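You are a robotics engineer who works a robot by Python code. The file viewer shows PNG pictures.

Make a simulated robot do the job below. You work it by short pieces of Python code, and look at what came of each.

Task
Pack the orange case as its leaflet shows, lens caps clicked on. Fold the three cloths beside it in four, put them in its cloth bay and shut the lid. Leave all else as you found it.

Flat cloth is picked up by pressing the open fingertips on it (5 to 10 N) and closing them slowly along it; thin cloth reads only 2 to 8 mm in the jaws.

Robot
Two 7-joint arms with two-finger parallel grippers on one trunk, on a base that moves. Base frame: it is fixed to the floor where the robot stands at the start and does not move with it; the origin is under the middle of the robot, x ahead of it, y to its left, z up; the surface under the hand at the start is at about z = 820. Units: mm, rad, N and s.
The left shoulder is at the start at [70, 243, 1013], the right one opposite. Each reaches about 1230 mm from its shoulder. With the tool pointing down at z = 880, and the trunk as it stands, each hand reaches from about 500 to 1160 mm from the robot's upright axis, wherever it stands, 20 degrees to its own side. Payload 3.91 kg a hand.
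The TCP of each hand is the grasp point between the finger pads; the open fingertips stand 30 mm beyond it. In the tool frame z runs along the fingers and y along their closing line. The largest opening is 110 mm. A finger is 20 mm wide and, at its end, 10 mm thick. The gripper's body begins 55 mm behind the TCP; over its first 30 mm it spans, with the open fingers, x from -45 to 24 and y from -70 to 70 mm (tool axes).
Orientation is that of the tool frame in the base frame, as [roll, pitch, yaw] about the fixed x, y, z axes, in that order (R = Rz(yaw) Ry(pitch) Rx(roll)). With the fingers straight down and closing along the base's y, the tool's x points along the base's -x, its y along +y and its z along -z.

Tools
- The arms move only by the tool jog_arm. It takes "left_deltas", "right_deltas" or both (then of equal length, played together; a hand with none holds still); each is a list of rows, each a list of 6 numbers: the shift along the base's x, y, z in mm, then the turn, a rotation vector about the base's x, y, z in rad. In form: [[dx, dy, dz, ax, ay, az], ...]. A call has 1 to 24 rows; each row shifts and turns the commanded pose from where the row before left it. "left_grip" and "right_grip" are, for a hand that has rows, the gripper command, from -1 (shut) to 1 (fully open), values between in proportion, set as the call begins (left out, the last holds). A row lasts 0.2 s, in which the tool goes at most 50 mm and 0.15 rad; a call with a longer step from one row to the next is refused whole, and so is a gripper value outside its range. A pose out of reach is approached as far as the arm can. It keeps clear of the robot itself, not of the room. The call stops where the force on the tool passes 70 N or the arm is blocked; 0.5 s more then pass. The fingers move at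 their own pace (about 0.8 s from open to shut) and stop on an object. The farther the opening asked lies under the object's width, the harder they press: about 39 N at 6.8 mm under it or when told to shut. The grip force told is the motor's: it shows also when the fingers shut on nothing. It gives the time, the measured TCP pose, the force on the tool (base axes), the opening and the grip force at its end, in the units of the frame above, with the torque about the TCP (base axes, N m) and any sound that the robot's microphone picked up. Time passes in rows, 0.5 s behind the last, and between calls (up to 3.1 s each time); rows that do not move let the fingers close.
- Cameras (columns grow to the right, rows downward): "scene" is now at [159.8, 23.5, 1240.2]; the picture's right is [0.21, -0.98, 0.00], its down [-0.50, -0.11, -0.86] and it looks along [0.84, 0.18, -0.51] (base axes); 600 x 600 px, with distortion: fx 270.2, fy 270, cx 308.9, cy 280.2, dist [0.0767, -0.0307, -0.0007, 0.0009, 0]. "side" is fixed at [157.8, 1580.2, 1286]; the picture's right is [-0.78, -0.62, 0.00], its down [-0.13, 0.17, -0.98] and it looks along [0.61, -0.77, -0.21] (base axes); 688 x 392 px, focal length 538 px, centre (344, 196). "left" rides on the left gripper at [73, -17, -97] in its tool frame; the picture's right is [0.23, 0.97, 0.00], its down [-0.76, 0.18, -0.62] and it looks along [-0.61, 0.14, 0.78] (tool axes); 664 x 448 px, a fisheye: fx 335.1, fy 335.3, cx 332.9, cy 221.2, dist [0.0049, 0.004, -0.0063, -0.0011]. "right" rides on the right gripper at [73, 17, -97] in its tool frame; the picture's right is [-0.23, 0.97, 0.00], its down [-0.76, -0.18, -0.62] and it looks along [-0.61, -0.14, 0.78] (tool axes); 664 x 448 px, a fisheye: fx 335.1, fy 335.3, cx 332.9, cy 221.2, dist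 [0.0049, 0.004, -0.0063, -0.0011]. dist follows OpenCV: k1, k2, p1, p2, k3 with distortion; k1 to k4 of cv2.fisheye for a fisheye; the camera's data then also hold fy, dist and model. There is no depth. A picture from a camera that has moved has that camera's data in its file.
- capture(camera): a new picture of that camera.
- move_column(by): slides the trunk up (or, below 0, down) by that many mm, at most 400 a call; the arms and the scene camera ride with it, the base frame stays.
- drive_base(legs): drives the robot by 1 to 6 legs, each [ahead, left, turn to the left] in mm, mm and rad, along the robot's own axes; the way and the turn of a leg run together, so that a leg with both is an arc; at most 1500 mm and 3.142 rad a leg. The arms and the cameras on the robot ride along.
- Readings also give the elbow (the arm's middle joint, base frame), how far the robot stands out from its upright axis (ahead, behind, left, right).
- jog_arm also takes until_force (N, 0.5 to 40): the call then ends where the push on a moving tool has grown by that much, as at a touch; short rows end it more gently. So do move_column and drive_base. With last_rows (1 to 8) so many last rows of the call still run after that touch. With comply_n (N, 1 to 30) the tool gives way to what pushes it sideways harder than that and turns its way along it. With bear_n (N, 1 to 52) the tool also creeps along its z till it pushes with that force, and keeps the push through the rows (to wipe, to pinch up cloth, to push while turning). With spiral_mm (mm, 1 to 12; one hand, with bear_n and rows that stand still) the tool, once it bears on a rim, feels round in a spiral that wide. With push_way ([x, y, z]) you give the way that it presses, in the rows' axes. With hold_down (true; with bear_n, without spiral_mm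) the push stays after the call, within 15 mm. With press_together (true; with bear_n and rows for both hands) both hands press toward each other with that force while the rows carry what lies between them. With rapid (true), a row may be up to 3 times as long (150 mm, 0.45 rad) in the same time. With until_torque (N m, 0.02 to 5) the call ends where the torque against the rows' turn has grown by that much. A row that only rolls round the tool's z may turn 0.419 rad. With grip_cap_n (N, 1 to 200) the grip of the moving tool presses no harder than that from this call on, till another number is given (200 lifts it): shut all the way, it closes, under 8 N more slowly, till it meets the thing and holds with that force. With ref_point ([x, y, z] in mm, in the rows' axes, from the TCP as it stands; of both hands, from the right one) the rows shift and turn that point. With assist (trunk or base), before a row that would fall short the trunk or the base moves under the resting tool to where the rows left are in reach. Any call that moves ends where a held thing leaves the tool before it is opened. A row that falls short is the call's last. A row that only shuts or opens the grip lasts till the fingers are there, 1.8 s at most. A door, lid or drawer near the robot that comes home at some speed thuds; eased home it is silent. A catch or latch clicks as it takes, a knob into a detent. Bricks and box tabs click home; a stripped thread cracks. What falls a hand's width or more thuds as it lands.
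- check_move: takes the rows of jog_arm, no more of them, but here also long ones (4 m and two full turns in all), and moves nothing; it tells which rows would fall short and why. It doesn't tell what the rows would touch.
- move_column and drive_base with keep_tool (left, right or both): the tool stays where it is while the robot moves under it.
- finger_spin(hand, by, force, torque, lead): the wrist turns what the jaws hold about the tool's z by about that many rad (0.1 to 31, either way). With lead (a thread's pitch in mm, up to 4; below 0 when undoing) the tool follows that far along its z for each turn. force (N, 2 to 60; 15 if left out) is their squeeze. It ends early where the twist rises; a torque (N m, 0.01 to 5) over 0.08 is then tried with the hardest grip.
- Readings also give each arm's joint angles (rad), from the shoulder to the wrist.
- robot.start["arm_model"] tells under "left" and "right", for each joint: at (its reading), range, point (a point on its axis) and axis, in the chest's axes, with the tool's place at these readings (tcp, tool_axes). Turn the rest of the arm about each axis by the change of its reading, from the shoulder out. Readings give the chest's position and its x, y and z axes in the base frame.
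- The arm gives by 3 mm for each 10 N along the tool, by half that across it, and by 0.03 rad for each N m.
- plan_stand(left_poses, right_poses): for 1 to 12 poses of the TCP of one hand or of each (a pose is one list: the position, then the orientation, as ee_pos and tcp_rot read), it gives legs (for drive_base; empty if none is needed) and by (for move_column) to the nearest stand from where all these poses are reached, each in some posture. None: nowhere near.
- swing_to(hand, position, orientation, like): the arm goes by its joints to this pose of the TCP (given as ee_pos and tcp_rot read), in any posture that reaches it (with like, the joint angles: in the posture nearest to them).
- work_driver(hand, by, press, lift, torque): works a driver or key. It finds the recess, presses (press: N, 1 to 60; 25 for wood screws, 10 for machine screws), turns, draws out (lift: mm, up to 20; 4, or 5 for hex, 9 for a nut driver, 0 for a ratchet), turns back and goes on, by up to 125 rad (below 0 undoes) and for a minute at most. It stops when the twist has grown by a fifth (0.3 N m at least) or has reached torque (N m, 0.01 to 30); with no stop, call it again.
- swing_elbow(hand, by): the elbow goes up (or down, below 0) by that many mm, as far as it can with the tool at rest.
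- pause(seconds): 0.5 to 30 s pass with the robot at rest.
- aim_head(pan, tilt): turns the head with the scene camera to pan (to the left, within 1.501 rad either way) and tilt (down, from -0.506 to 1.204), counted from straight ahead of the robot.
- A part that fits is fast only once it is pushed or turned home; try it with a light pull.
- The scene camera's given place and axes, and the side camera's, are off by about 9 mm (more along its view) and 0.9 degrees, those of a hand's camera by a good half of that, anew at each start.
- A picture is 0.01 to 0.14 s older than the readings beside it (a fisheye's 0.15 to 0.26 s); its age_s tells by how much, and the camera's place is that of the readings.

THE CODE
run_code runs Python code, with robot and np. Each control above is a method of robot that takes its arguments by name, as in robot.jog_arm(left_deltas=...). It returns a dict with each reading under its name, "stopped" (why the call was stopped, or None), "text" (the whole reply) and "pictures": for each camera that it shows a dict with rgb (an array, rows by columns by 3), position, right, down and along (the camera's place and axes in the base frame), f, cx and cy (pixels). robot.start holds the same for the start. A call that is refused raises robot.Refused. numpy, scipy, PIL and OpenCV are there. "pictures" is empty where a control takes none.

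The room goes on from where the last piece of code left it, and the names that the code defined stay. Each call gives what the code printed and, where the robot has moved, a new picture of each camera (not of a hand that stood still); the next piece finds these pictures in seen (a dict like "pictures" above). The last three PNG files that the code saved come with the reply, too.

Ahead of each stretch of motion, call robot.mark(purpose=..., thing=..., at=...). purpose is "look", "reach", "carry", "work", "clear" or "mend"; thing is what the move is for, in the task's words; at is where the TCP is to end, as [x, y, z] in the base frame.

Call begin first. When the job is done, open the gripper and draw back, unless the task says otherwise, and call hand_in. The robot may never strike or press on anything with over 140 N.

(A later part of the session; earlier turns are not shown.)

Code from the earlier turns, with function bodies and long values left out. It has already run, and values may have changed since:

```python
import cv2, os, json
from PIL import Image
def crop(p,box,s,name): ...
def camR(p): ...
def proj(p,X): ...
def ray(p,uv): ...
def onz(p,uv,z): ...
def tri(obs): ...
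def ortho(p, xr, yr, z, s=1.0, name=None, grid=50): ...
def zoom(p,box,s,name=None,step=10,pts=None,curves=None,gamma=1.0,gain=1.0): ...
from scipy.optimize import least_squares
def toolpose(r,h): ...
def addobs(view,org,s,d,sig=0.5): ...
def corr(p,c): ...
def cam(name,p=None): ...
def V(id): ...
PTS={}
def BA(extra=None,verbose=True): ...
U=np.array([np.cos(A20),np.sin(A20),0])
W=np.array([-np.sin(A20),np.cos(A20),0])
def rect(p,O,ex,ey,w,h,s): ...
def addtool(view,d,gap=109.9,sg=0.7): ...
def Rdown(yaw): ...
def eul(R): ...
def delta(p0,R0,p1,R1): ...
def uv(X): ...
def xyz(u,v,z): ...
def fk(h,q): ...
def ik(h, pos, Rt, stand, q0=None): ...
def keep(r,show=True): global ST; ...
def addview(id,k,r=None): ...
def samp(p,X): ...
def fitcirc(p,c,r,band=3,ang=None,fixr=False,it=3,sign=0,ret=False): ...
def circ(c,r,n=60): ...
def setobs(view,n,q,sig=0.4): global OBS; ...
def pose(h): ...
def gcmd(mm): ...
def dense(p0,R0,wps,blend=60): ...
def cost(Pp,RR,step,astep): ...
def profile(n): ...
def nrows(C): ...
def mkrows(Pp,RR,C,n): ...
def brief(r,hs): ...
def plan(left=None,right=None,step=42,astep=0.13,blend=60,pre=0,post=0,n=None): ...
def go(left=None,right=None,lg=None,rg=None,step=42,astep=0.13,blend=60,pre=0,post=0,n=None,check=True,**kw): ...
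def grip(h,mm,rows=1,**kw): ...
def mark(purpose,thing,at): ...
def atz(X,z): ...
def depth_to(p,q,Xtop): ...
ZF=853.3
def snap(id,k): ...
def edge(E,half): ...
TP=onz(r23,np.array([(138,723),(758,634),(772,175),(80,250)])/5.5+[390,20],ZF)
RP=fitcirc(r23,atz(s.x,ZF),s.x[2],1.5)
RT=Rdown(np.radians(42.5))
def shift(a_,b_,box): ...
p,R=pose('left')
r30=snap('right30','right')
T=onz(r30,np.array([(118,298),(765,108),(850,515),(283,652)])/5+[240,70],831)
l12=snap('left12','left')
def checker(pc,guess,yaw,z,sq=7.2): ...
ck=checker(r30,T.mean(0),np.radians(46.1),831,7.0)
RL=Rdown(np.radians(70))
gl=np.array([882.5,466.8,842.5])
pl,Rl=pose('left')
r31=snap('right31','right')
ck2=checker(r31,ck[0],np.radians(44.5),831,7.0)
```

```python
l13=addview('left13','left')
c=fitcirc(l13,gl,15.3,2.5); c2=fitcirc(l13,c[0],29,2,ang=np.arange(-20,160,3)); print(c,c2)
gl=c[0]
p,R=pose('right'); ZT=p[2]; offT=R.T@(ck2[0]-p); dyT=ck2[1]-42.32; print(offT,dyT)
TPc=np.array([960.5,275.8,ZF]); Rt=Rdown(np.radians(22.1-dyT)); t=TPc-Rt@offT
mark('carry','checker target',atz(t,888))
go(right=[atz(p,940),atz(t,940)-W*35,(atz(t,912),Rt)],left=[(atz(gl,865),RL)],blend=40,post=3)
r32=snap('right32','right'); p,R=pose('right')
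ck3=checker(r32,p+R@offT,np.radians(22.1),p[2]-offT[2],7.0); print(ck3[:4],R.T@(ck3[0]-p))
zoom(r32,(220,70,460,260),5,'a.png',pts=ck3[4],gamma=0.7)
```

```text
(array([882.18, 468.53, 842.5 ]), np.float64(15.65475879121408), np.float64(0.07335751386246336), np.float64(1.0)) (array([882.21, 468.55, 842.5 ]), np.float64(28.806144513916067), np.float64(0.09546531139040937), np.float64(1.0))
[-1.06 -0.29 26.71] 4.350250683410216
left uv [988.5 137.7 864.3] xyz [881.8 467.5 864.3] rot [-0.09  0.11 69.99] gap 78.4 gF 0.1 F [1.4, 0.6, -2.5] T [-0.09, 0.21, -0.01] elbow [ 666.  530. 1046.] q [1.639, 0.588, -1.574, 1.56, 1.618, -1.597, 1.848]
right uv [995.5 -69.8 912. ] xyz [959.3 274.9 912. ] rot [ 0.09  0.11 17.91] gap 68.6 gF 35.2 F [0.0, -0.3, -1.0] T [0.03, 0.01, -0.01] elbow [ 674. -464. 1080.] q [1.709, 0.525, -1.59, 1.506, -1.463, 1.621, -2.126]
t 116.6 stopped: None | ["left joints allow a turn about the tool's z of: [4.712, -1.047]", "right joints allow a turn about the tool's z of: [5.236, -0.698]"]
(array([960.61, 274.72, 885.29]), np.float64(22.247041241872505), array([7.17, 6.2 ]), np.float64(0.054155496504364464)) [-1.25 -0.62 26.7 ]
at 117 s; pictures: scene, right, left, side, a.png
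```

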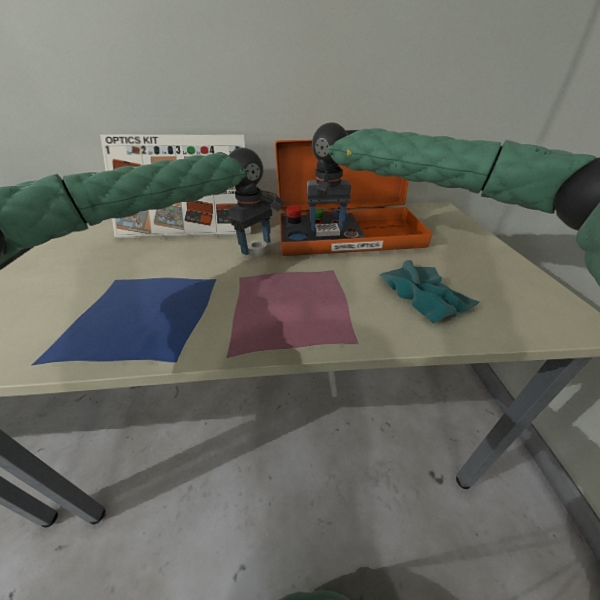

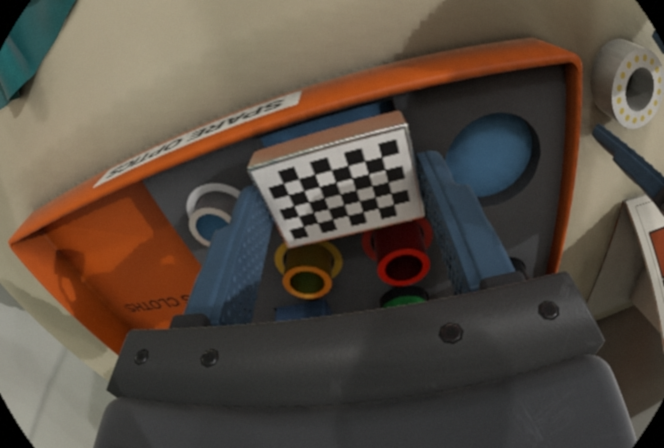

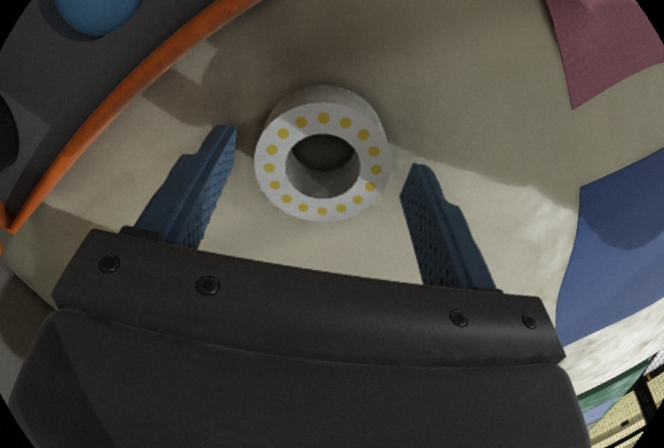

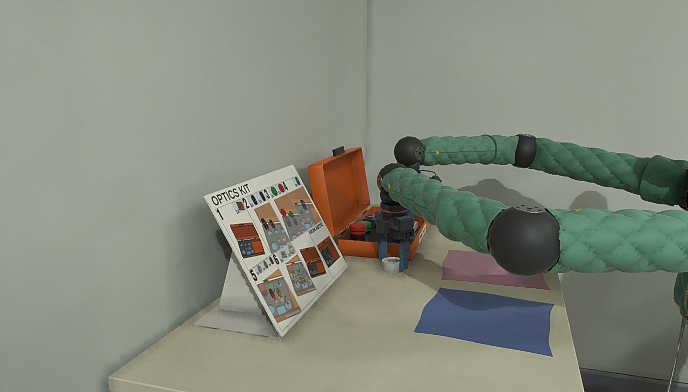

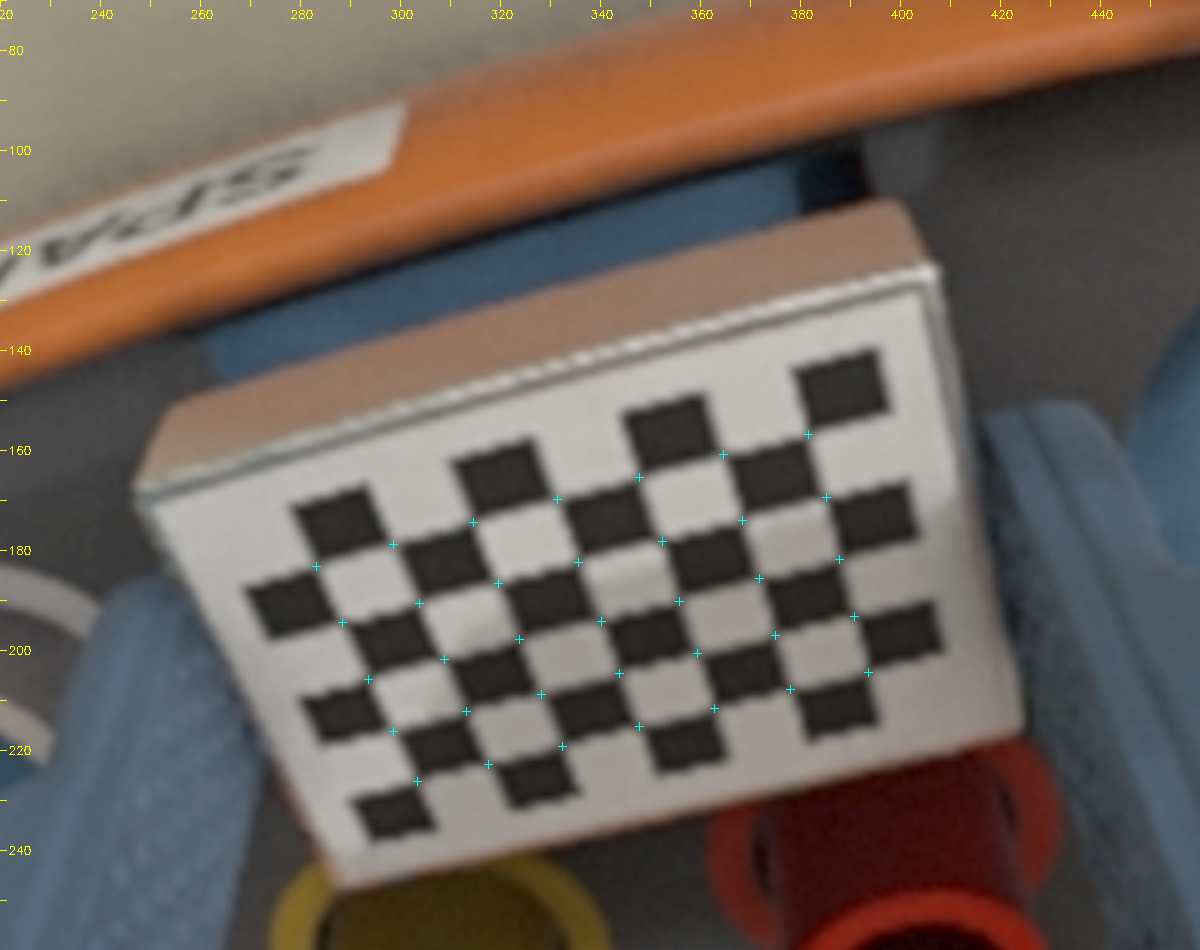

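```python
p,R=pose('right')
cr_=fitcirc(r32,RP[0],29.9,2.5,ang=np.arange(30,270,3)); print(cr_,RP[0])
d=cr_[0]-RP[0]
top=np.array([(133,485),(940,262),(1025,733),(338,895)])/5+[220,70]; bot=np.array([(168,405),(893,196)])/5+[220,70]
for dz in(25,26.7,28):
    T=onz(r32,top,p[2]-dz); print(dz,T.mean(0),[np.linalg.norm(T[i]-T[i-1]).round(1) for i in range(4)])
for dz in(38.5,40):
    B=onz(r32,bot,p[2]-dz); print(dz,edge(B,23.65))
side=onz(r32,np.array([(200,345),(217,382),(860,152),(866,200)])/5+[220,70],ZF)
ec=np.array([np.cos(np.radians(22.1)),np.sin(np.radians(22.1)),0]); fc=np.array([-ec[1],ec[0],0])
print('pocket sides',side@fc,'from earlier',(TP+d)@fc,(TP+d)@ec)
print('plate',ck3[0]@ec,ck3[0]@fc)
r23=V('right23'); 
O=np.array([0,0,ZF])+ec*960+fc*(-50)
Image.fromarray(rect(r23,O,-fc,ec,110,70,10)).save('a.png')
```

```text
(array([952.13, 360.38, 853.3 ]), np.float64(29.870561497591556), np.float64(0.06934457229627355), np.float64(1.0)) [951.24 361.68 853.3 ]
25 [958.92 274.87 887.  ] [np.float64(48.1), np.float64(67.4), np.float64(47.5), np.float64(67.8)]
26.7 [960.04 275.   885.3 ] [np.float64(48.7), np.float64(68.4), np.float64(48.2), np.float64(68.8)]
28 [960.9  275.11 884.  ] [np.float64(49.3), np.float64(69.1), np.float64(48.7), np.float64(69.5)]
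38.5 (array([958.04, 274.46, 873.5 ]), np.float64(65.75898014265164), np.float64(22.29119254477145))
40 (array([958.68, 274.46, 872.  ]), np.float64(66.50233847774422), np.float64(22.291192544771484))
pocket sides [-141.36 -141.34  -73.64  -74.16] from earlier [-143.17  -72.86  -73.08 -143.21] [1018.97 1018.71  968.61  969.86]
plate 993.3901400711012 -106.8685429782888
at 117 s; pictures: a.png
```

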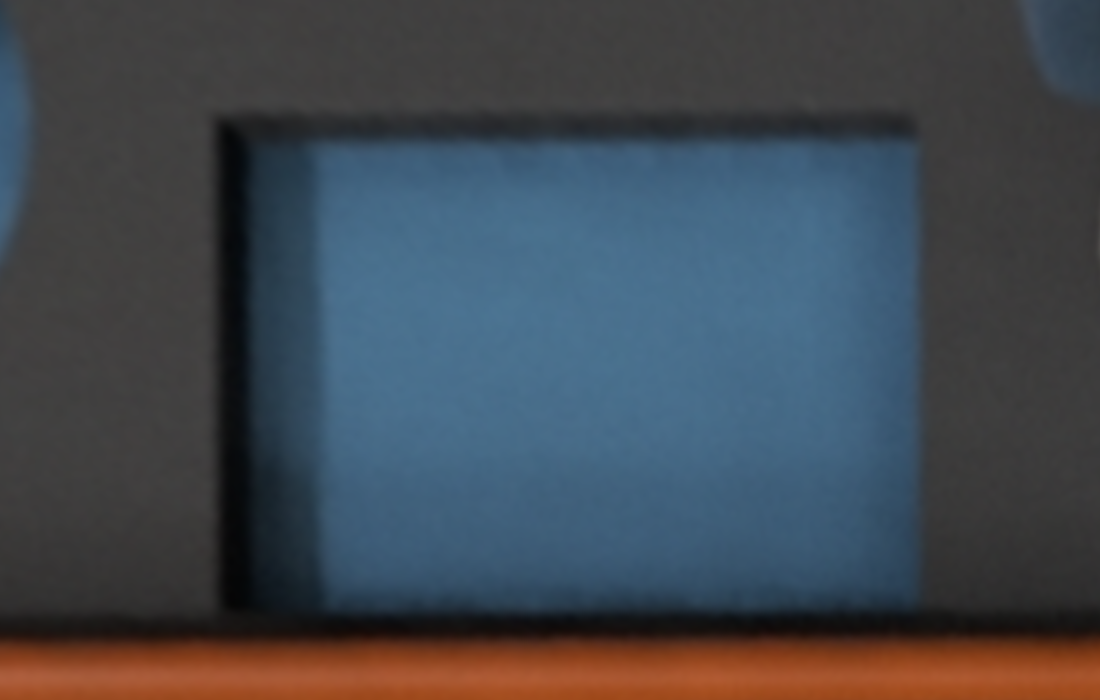

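```python
p,R=pose('right'); t=p+2.2*ec-1.5*fc
go(right=[atz(t,908),atz(t,896.5)],step=5,blend=3,post=2)
r33=snap('right33','right'); p,R=pose('right')
cr_=fitcirc(r33,cr_[0],29.9,2.5,ang=np.arange(30,260,3)); d=cr_[0]-RP[0]; print(cr_,d@ec,d@fc)
ck4=checker(r33,p+R@[-1.25,-0.6,26.7],np.radians(22.1),p[2]-26.7,7.0); print(ck4[:4],R.T@(ck4[0]-p))
T=onz(r33,top,p[2]-25.2).mean(0); B=edge(onz(r33,bot,p[2]-40),23.65)[0]
print('plate',T@ec,T@fc,B@ec,B@fc,'pocket',993.75+d@ec,-106.8+d@fc)
zoom(r33,(220,70,460,260),5,'a.png',gamma=0.6)
```

```text
right uv [998.  -71.5 896.3] xyz [962.3 274.2 896.3] rot [ 0.09  0.11 17.91] gap 68.6 gF 34.7 F [0.0, -0.2, -1.1] T [0.01, -0.01, 0.01] elbow [ 675. -464. 1072.] q [1.691, 0.527, -1.595, 1.504, -1.477, 1.607, -2.131]
t 118.2 stopped: None | ["right joints allow a turn about the tool's z of: [5.236, -0.698]"]
(array([951.76, 361.52, 853.3 ]), np.float64(29.907870317371675), np.float64(0.07243001484625466), np.float64(1.0)) 0.42425521957818924 -0.34411655047450207
(array([963.69, 274.12, 869.6 ]), np.float64(22.26536545852157), array([7.18, 6.21]), np.float64(0.056389747318547734)) [-1.35 -0.54 26.7 ]
plate 994.6401046078674 -107.85019954566066 994.1135951738253 -108.09644643135393 pocket 994.1742552195782 -107.1441165504745
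at 118 s; pictures: scene, right, side, a.png
```

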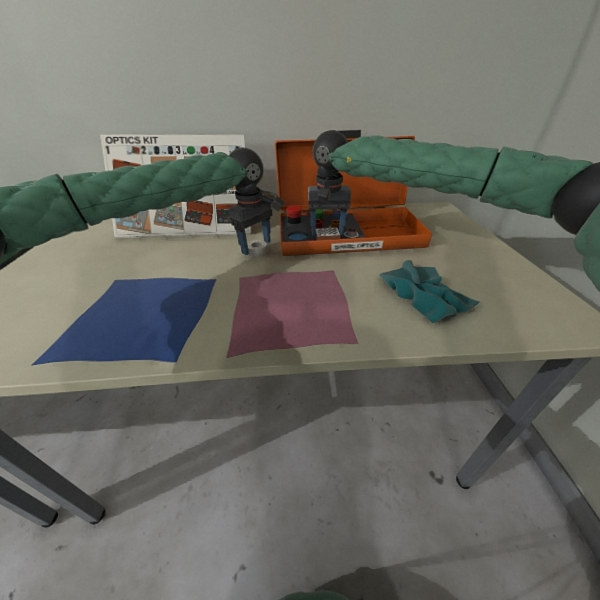

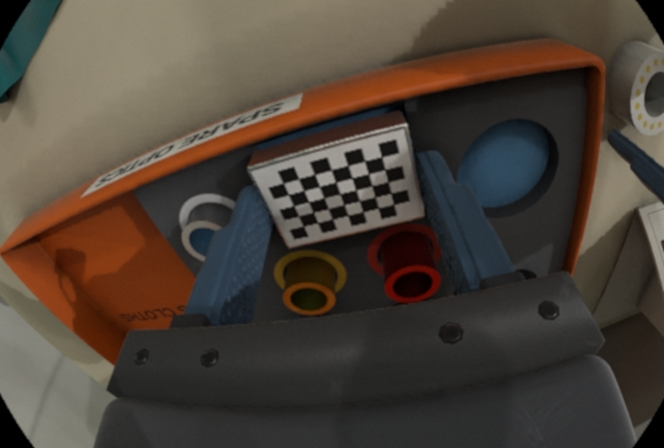

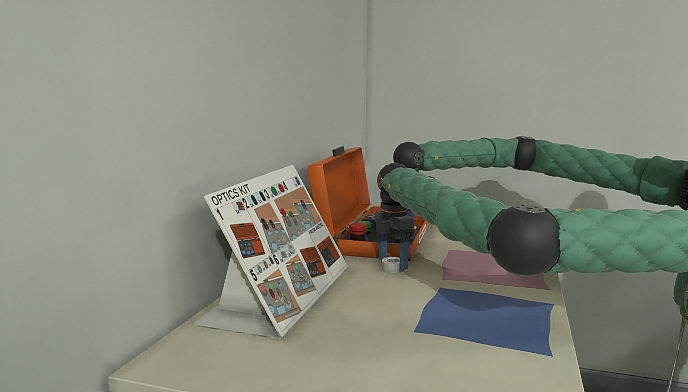

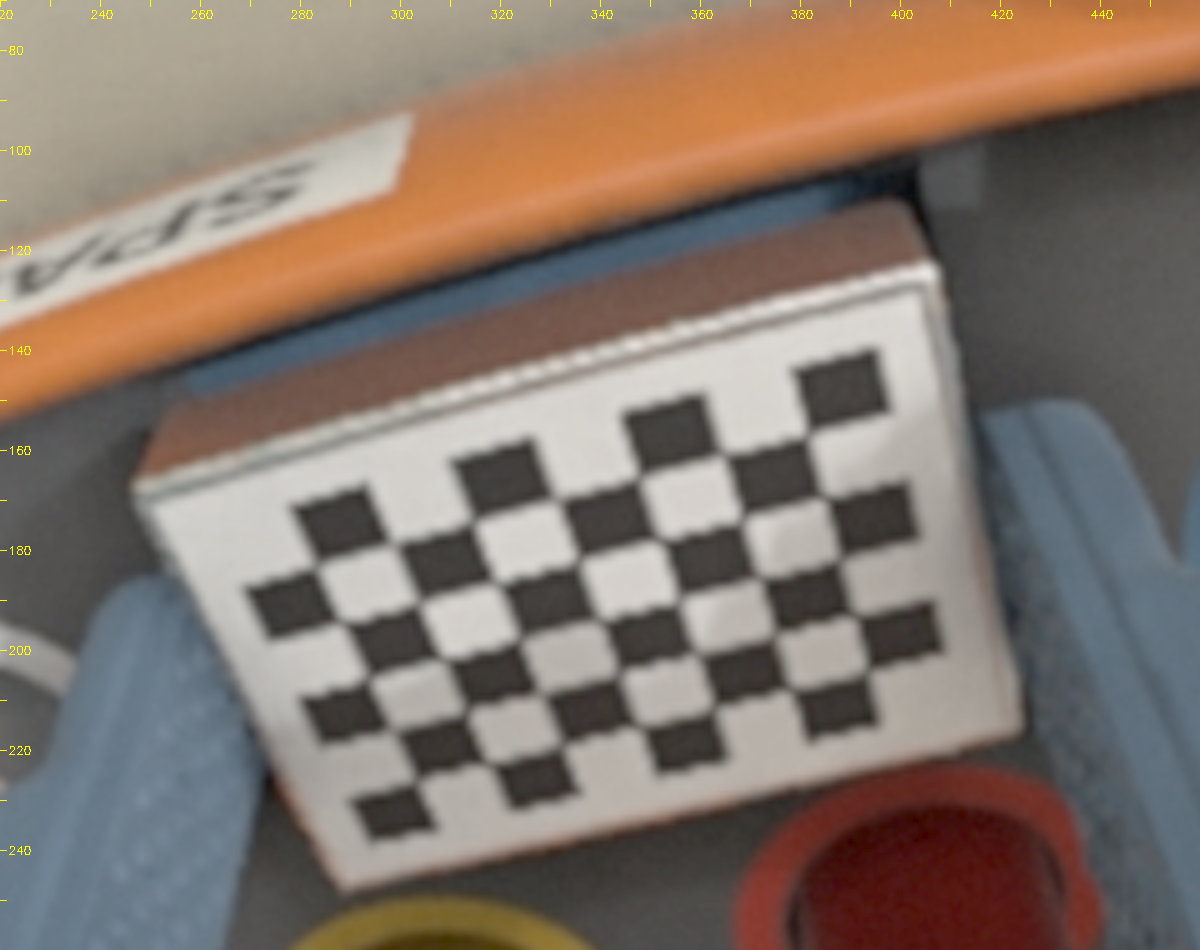

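```python
e=0.7*fc-0.2*ec
rows=[[e[0],e[1],-0.5,0,0,0]]+[[0,0,-2.5,0,0,0]]*5
r=keep(robot.jog_arm(right_deltas=rows,until_force=4),False); brief(r,['right'])
```

```text
right uv [997.8 -70.2 887.7] xyz [961.6 275.3 887.7] rot [ 0.09  0.11 17.91] gap 68.6 gF 34.6 F [0.2, 0.5, -0.9] T [-0.02, 0.01, -0.01] elbow [ 676. -464. 1067.] q [1.682, 0.527, -1.597, 1.508, -1.484, 1.599, -2.128]
t 119.9 stopped: stopped in row 6 (right hand): the force on the tool changed by as much as was asked; the commanded pose now lies on the row's line, as far along as the tool got | ["right joints allow a turn about the tool's z of: [5.411, -0.698]", "stopped in row 6 (right hand): the force on the tool changed by as much as was asked; the commanded pose now lies on the row's line, as far along as the tool got"]
at 120 s; pictures: scene, right, side
```

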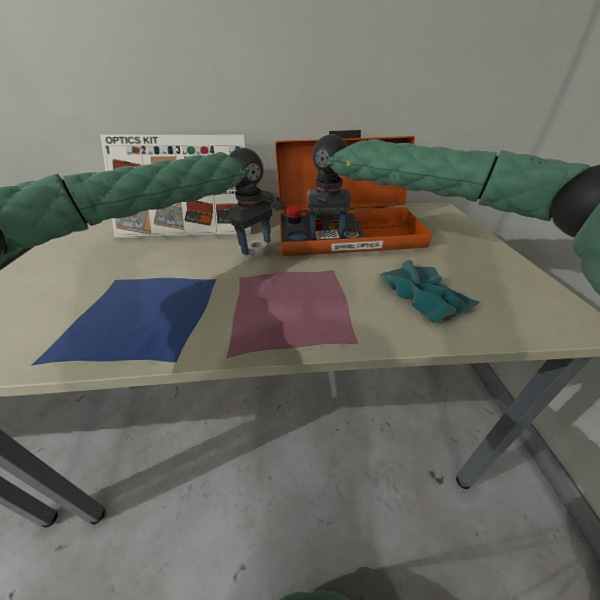

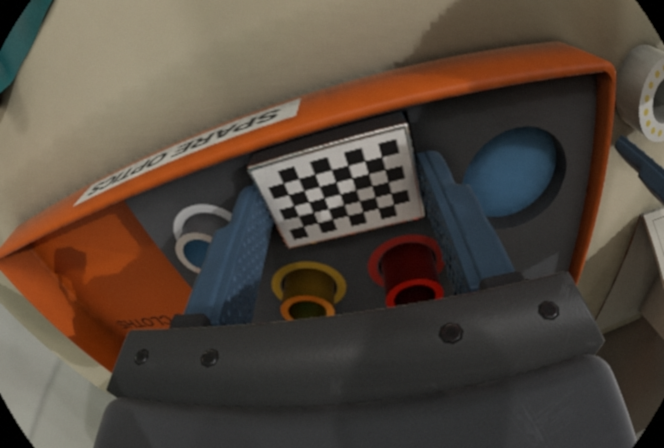

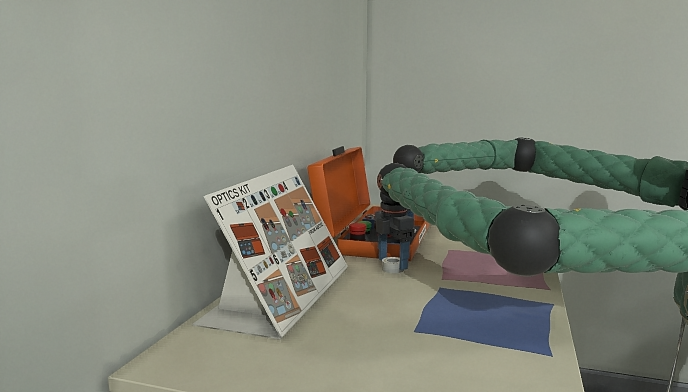

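```python
p,R=pose('right')
mark('clear','checker target',atz(p,930))
a_=plan(right=[atz(p,930)],pre=2,step=25); n=len(a_['right_deltas'])
r=keep(robot.jog_arm(left_deltas=[[0]*6]*max(n,6),right_deltas=a_['right_deltas']+[[0]*6]*max(0,6-n),left_grip=-1,right_grip=gcmd(77),grip_cap_n=25),False); brief(r,['left','right'])
def clothframe(FL,FR,NL,NR):
    C=(FL+FR+NL+NR)/4; d=(FL+NL-FR-NR); d[2]=0; w=np.linalg.norm(d)/2; d/=np.linalg.norm(d); e=np.array([d[1],-d[0],0])
    return C,e,d,w,np.arctan2(e[1],e[0])
for nm in'pb':
    C,e,d,w,y=clothframe(*[PTS[nm+k] for k in('FL','FR','NL','NR')]); print(nm,uv(C),w,np.degrees(y))
    Rp=Rdown(y-np.pi/2)
    ar=delta(*pose('right'),atz(C-95*d,852),Rp); al=delta(*pose('left'),atz(C+95*d,852),Rp)
    print(robot.check_move(left_deltas=[al],right_deltas=[ar])['text'])
```

```text
left uv [988.7 137.6 864.5] xyz [882.  467.5 864.5] rot [-0.02  0.17 69.99] gap 56.0 gF 22.0 F [0.7, 0.9, -0.6] T [-0.12, 0.25, -0.02] elbow [ 666.  530. 1045.] q [1.637, 0.588, -1.573, 1.557, 1.62, -1.6, 1.847]
right uv [997.7 -70.4 929.8] xyz [961.6 275.1 929.8] rot [ 0.09  0.17 17.91] gap 76.6 gF 0.1 F [0.2, -0.1, 0.0] T [0.01, 0.03, 0.0] elbow [ 675. -461. 1086.] q [1.719, 0.52, -1.573, 1.492, -1.454, 1.644, -2.133]
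t 122.2 stopped: None | ["left joints allow a turn about the tool's z of: [4.712, -1.222]", "right joints allow a turn about the tool's z of: [5.236, -0.698]"]
p [741.63  40.26 818.41] 248.18503128530307 24.025921053292446
every row is in reach
b [735.85 360.94 819.45] 249.65630784529966 17.05207388809895
every row is in reach
at 122 s; pictures: scene, right, left, side
```

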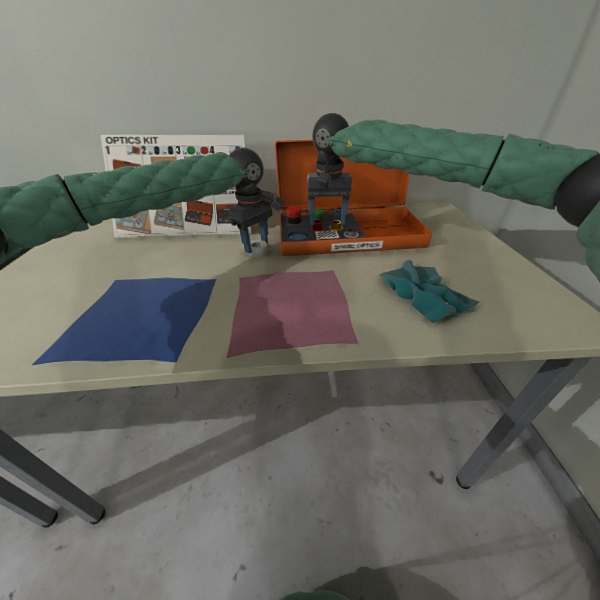

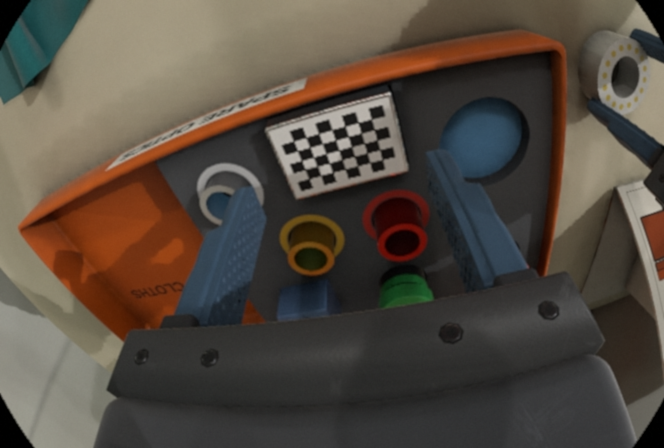

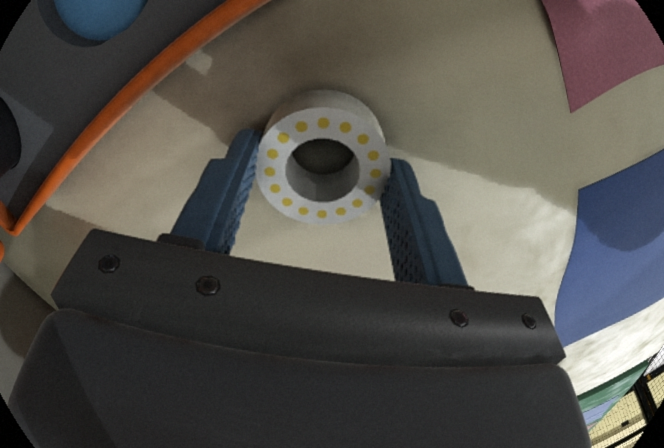

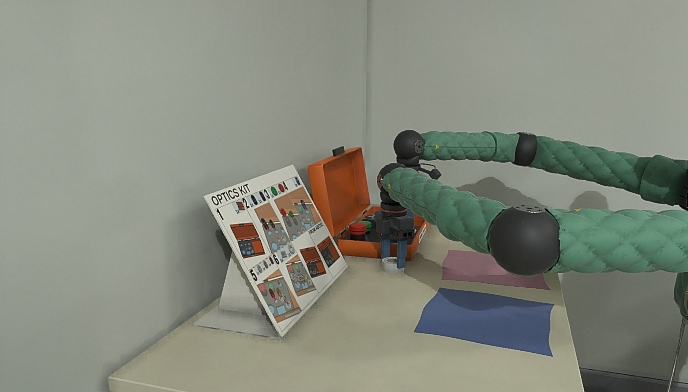

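```python
C,e,d,w,y=clothframe(*[PTS['p'+k] for k in('FL','FR','NL','NR')]); Rp=Rdown(y-np.pi/2)
p,R=pose('right'); pl,Rl=pose('left'); ZL=pl[2]; t=np.array([951.1,362.6,ZF])
mark('carry','ring light',atz(t,890))
go(right=[atz(p,945)-U*90,(atz(C-95*d,925),Rp)],left=[atz(pl,945),atz(t,945)+W*20,(atz(t,912),RL)],rg=42,blend=35,post=3)
l14=snap('left14','left'); p,R=pose('left')
cp=fitcirc(l14,t,30,2.5,ang=np.arange(195,305,3),fixr=True); print(cp)
c=fitcirc(l14,p+R@[0,0,ZL-842.5],15.6,2); print('top',R.T@(c[0]-p),c[1:])
cb=fitcirc(l14,p+R@[0,0,ZL-817.8],28.5,2,ang=np.arange(195,305,3),fixr=True); print('bottom',R.T@(cb[0]-p),cb[1:])
zoom(l14,(230,50,420,240),5.5,'a.png',gamma=0.6,curves=[proj(l14,circ(cp[0],30)),proj(l14,circ(cb[0],28.5))])
```

```text
left uv [1018.2   15.7  912. ] xyz [951.4 363.  912. ] rot [-0.09  0.11 69.99] gap 56.0 gF 22.8 F [1.6, 0.5, -3.3] T [-0.09, 0.21, -0.01] elbow [ 712.  420. 1069.] q [1.674, 0.367, -1.545, 1.37, 1.646, -1.644, 1.885]
right uv [748.8 -54.4 924.5] xyz [722.2 205.  924.5] rot [ -0.21   0.17 -65.98] gap 41.6 gF 0.0 F [0.0, 0.4, 0.0] T [-0.09, -0.02, 0.04] elbow [ 620. -541. 1114.] q [1.803, 0.693, -1.613, 2.108, -1.37, 1.569, -0.232]
t 126.5 stopped: None | ["left joints allow a turn about the tool's z of: [4.712, -1.047]", "right joints allow a turn about the tool's z of: [3.316, -2.793]"]
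(array([950.46, 364.14, 853.3 ]), 30, np.float64(0.09638754846284137), np.float64(0.918918918918919))
top [-0.83  0.29 22.  ] (np.float64(15.722218001842316), np.float64(0.0047838902051227095), np.float64(1.0))
bottom [-0.61  0.45 46.7 ] (28.5, np.float64(0.08811751335982976), np.float64(1.0))
at 126 s; pictures: scene, right, left, side, a.png
```

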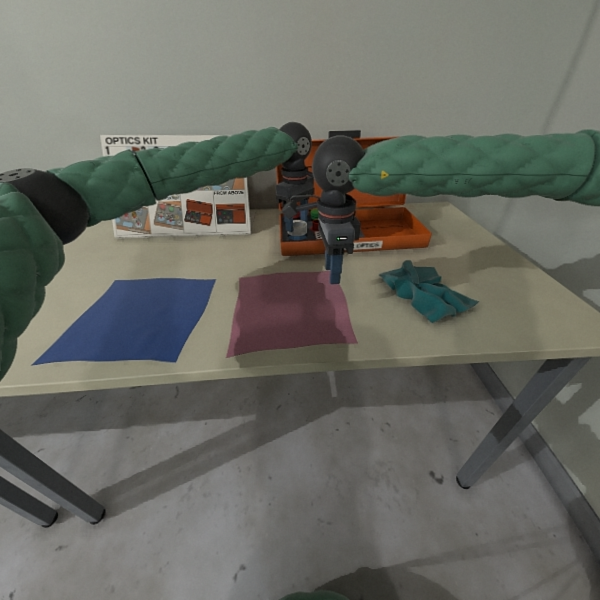

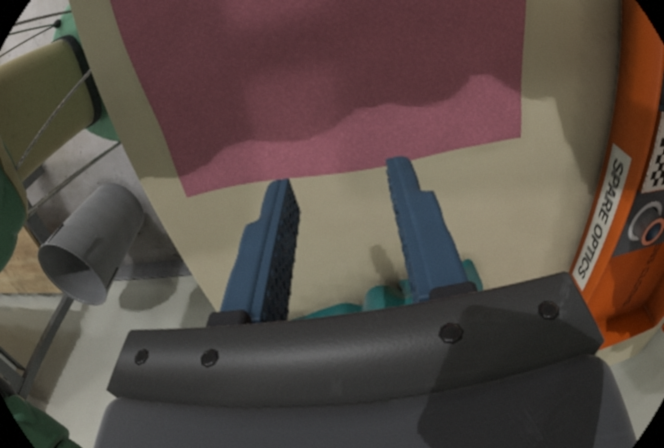

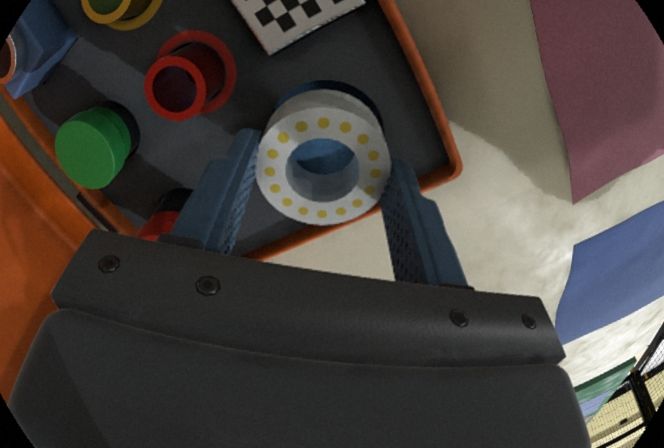

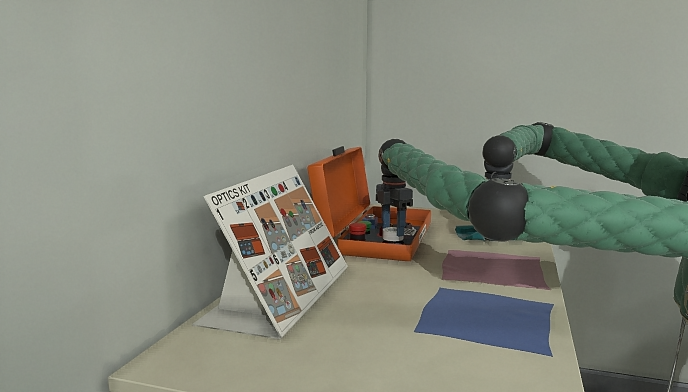

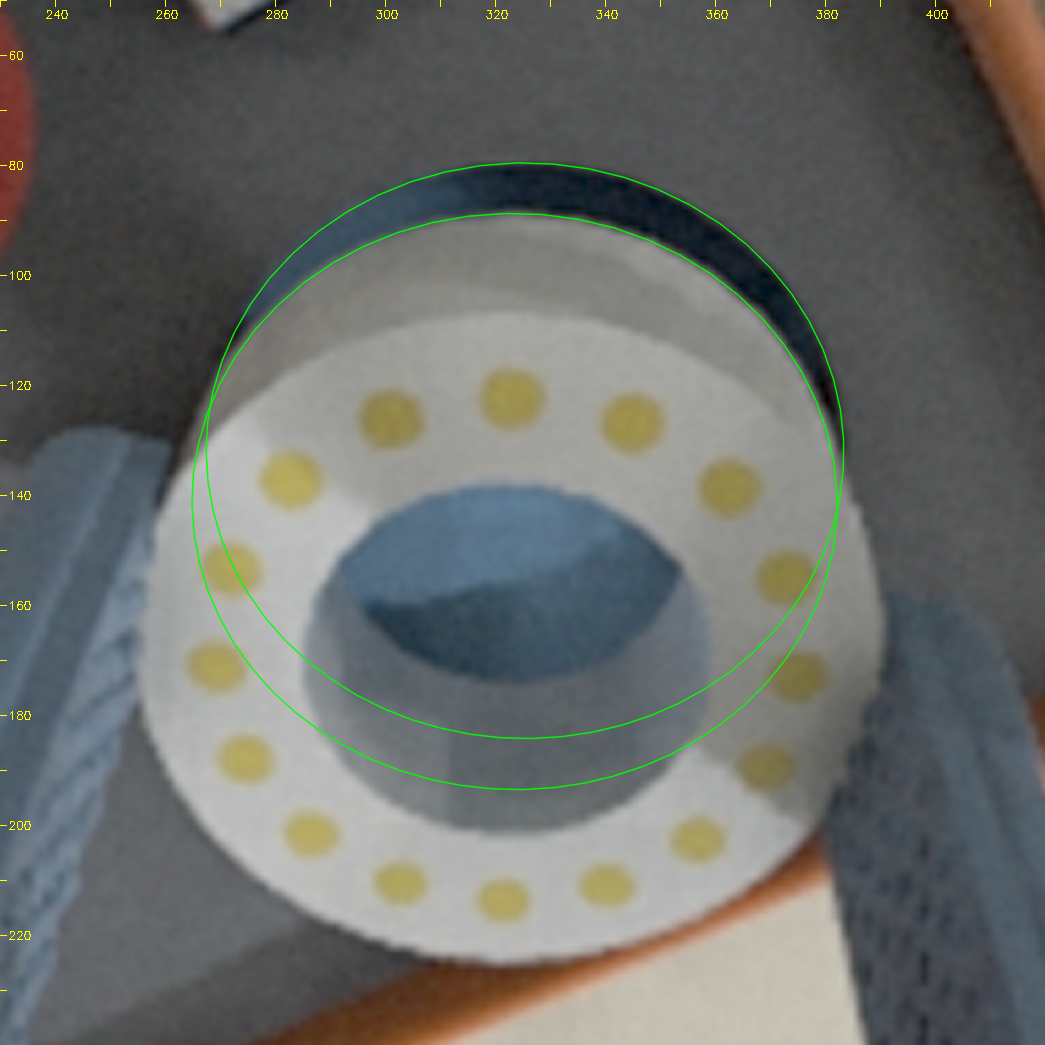

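```python
e=cp[0]-(p+R@[-0.65,0.35,46.7]); print(e)
rows=[[e[0],e[1],-3,0,0,0]]+[[0,0,-4,0,0,0]]*6
r=keep(robot.jog_arm(left_deltas=rows,until_force=4),False); brief(r,['left'])
```

```text
[ -0.87   0.52 -12.  ]
left uv [1017.7   17.   889.5] xyz [950.5 364.  889.5] rot [-0.09  0.11 69.99] gap 56.0 gF 22.4 F [1.0, -1.0, -0.1] T [-0.02, -0.02, -0.01] elbow [ 711.  422. 1059.] q [1.656, 0.372, -1.56, 1.381, 1.634, -1.618, 1.888]
t 128.5 stopped: stopped in row 7 (left hand): the force on the tool changed by as much as was asked; the commanded pose now lies on the row's line, as far along as the tool got | ["left joints allow a turn about the tool's z of: [4.712, -1.047]", "stopped in row 7 (left hand): the force on the tool changed by as much as was asked; the commanded pose now lies on the row's line, as far along as the tool got"]
at 129 s; pictures: scene, left, side
```

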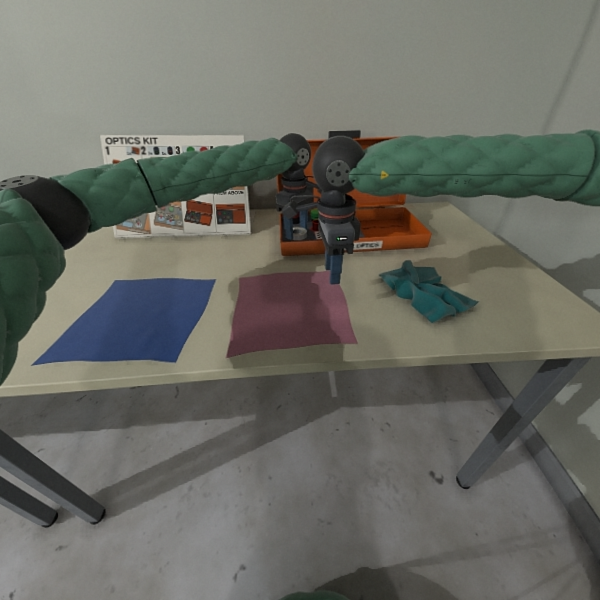

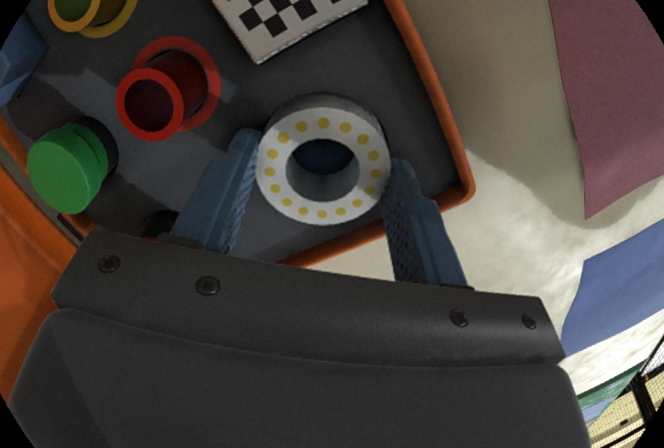

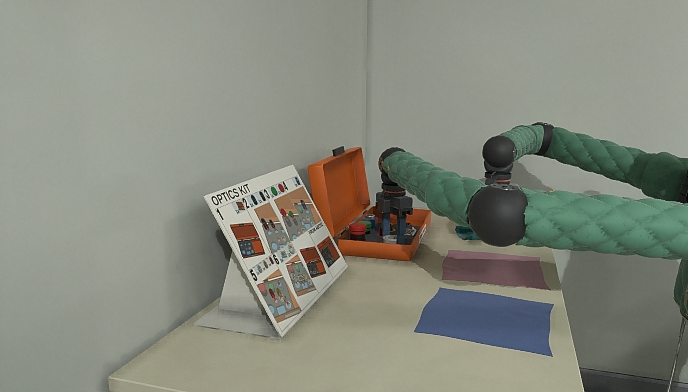

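```python
p,R=pose('left')
mark('clear','ring light',atz(p,935))
go(left=[atz(p,935)],lg=65,pre=2,step=25)
l15=snap('left15','left')
p,R=pose('left')
mark('reach','pink cloth',atz(C+95*d,852))
go(left=[(xyz(890,150,945),Rdown(np.radians(-5))),(atz(C+95*d,925),Rp)],lg=42,astep=0.145,blend=70)
Image.fromarray(l15['rgb']).save('a.png')
```

```text
left uv [1017.    16.6  935.3] xyz [950.  363.4 935.3] rot [-0.09  0.11 69.99] gap 65.1 gF 0.1 F [-0.2, -0.3, -0.1] T [0.05, -0.03, 0.0] elbow [ 710.  419. 1078.] q [1.691, 0.365, -1.527, 1.365, 1.658, -1.67, 1.883]
t 130.0 stopped: None | ["left joints allow a turn about the tool's z of: [4.712, -1.047]"]
left uv [734.6 134.4 924. ] xyz [644.3 377.5 924. ] rot [  0.02  -0.29 -65.81] gap 43.0 gF 0.1 F [-3.9, -1.8, 7.3] T [0.27, -0.51, 0.0] elbow [ 605.  616. 1049.] q [1.642, 0.782, -1.426, 2.166, 1.716, -1.698, -0.096]
t 134.8 stopped: None | ["left joints allow a turn about the tool's z of: [2.793, -3.142]"]
at 135 s; pictures: scene, left, side, a.png
```

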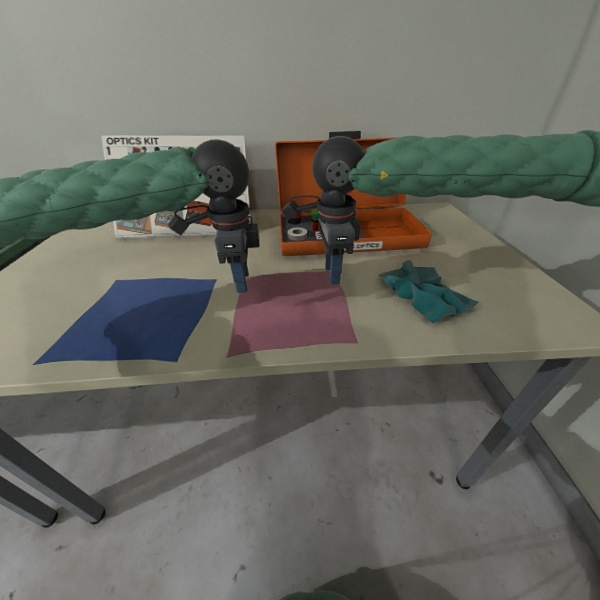

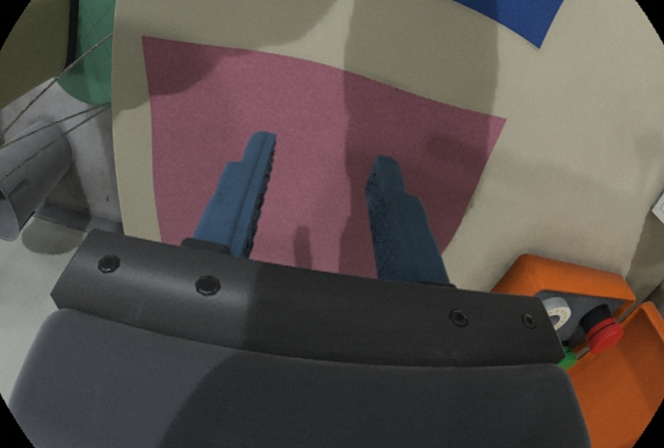

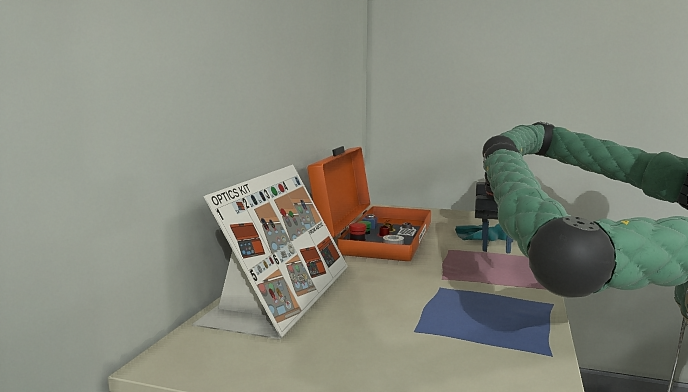

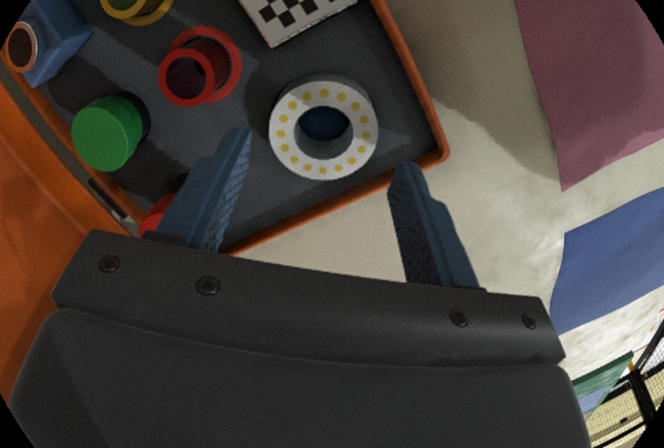

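```python
r=keep(robot.pause(seconds=1.0),False); brief(r,['left','right'])
l16=snap('left16','left'); r34=snap('right34','right')
def tframe(p,ur,vr,z,s,name=None,grid=50,pts=None):
    us=np.arange(ur[1],ur[0],-1/s); vs=np.arange(vr[1],vr[0],-1/s)
    X=us[:,None,None]*U+vs[None,:,None]*W+np.array([0,0,z])
    q=proj(p,X).astype(np.float32)
    im=cv2.remap(np.ascontiguousarray(p['rgb']),q[...,0],q[...,1],cv2.INTER_CUBIC)
    if grid:
        ov=im.copy()
        G=[(x,int(round((ur[1]-x)*s))) for x in np.arange(np.ceil(ur[0]/grid)*grid,ur[1],grid)]; H=[(y,int(round((vr[1]-y)*s))) for y in np.arange(np.ceil(vr[0]/grid)*grid,vr[1],grid)]
        for x,r_ in G: cv2.line(ov,(0,r_),(im.shape[1],r_),(255,255,0),1)
        for y,c_ in H: cv2.line(ov,(c_,0),(c_,im.shape[0]),(255,255,0),1)
        im=cv2.addWeighted(im,0.8,ov,0.2,0)
        for x,r_ in G: cv2.putText(im,str(int(x)),(2,r_-2),0,0.4,(255,255,255),1)
        for y,c_ in H: cv2.putText(im,str(int(y)),(c_+2,12),0,0.4,(255,255,255),1)
    if pts is not None:
        for X in pts:
            a_=uv(X); cv2.drawMarker(im,(int(round((vr[1]-a_[1])*s)),int(round((ur[1]-a_[0])*s))),(0,255,255),cv2.MARKER_CROSS,11,1)
    if name: Image.fromarray(im).save(name)
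    return im
pp=[PTS['p'+k] for k in('FL','FR','NL','NR')]+[pose('left')[0],pose('right')[0]]
Image.fromarray(np.hstack([tframe(q,(570,910),(-130,210),819,2.4,pts=pp) for q in(l16,r34)])).save('a.png')
```

```text
left uv [734.6 134.9 924.6] xyz [644.2 378.  924.6] rot [  0.02  -0.29 -65.81] gap 43.0 gF 0.1 F [-3.9, -1.7, 7.2] T [0.26, -0.51, -0.01] elbow [ 605.  616. 1049.] q [1.642, 0.782, -1.424, 2.166, 1.716, -1.698, -0.098]
right uv [748.6 -53.3 924.7] xyz [721.7 206.  924.7] rot [ -0.21   0.11 -65.98] gap 41.6 gF 0.0 F [0.0, 0.3, 0.0] T [-0.08, 0.0, 0.04] elbow [ 621. -540. 1113.] q [1.801, 0.691, -1.613, 2.105, -1.37, 1.567, -0.234]
t 135.8 stopped: None | []
at 136 s; pictures: scene, side, a.png
```

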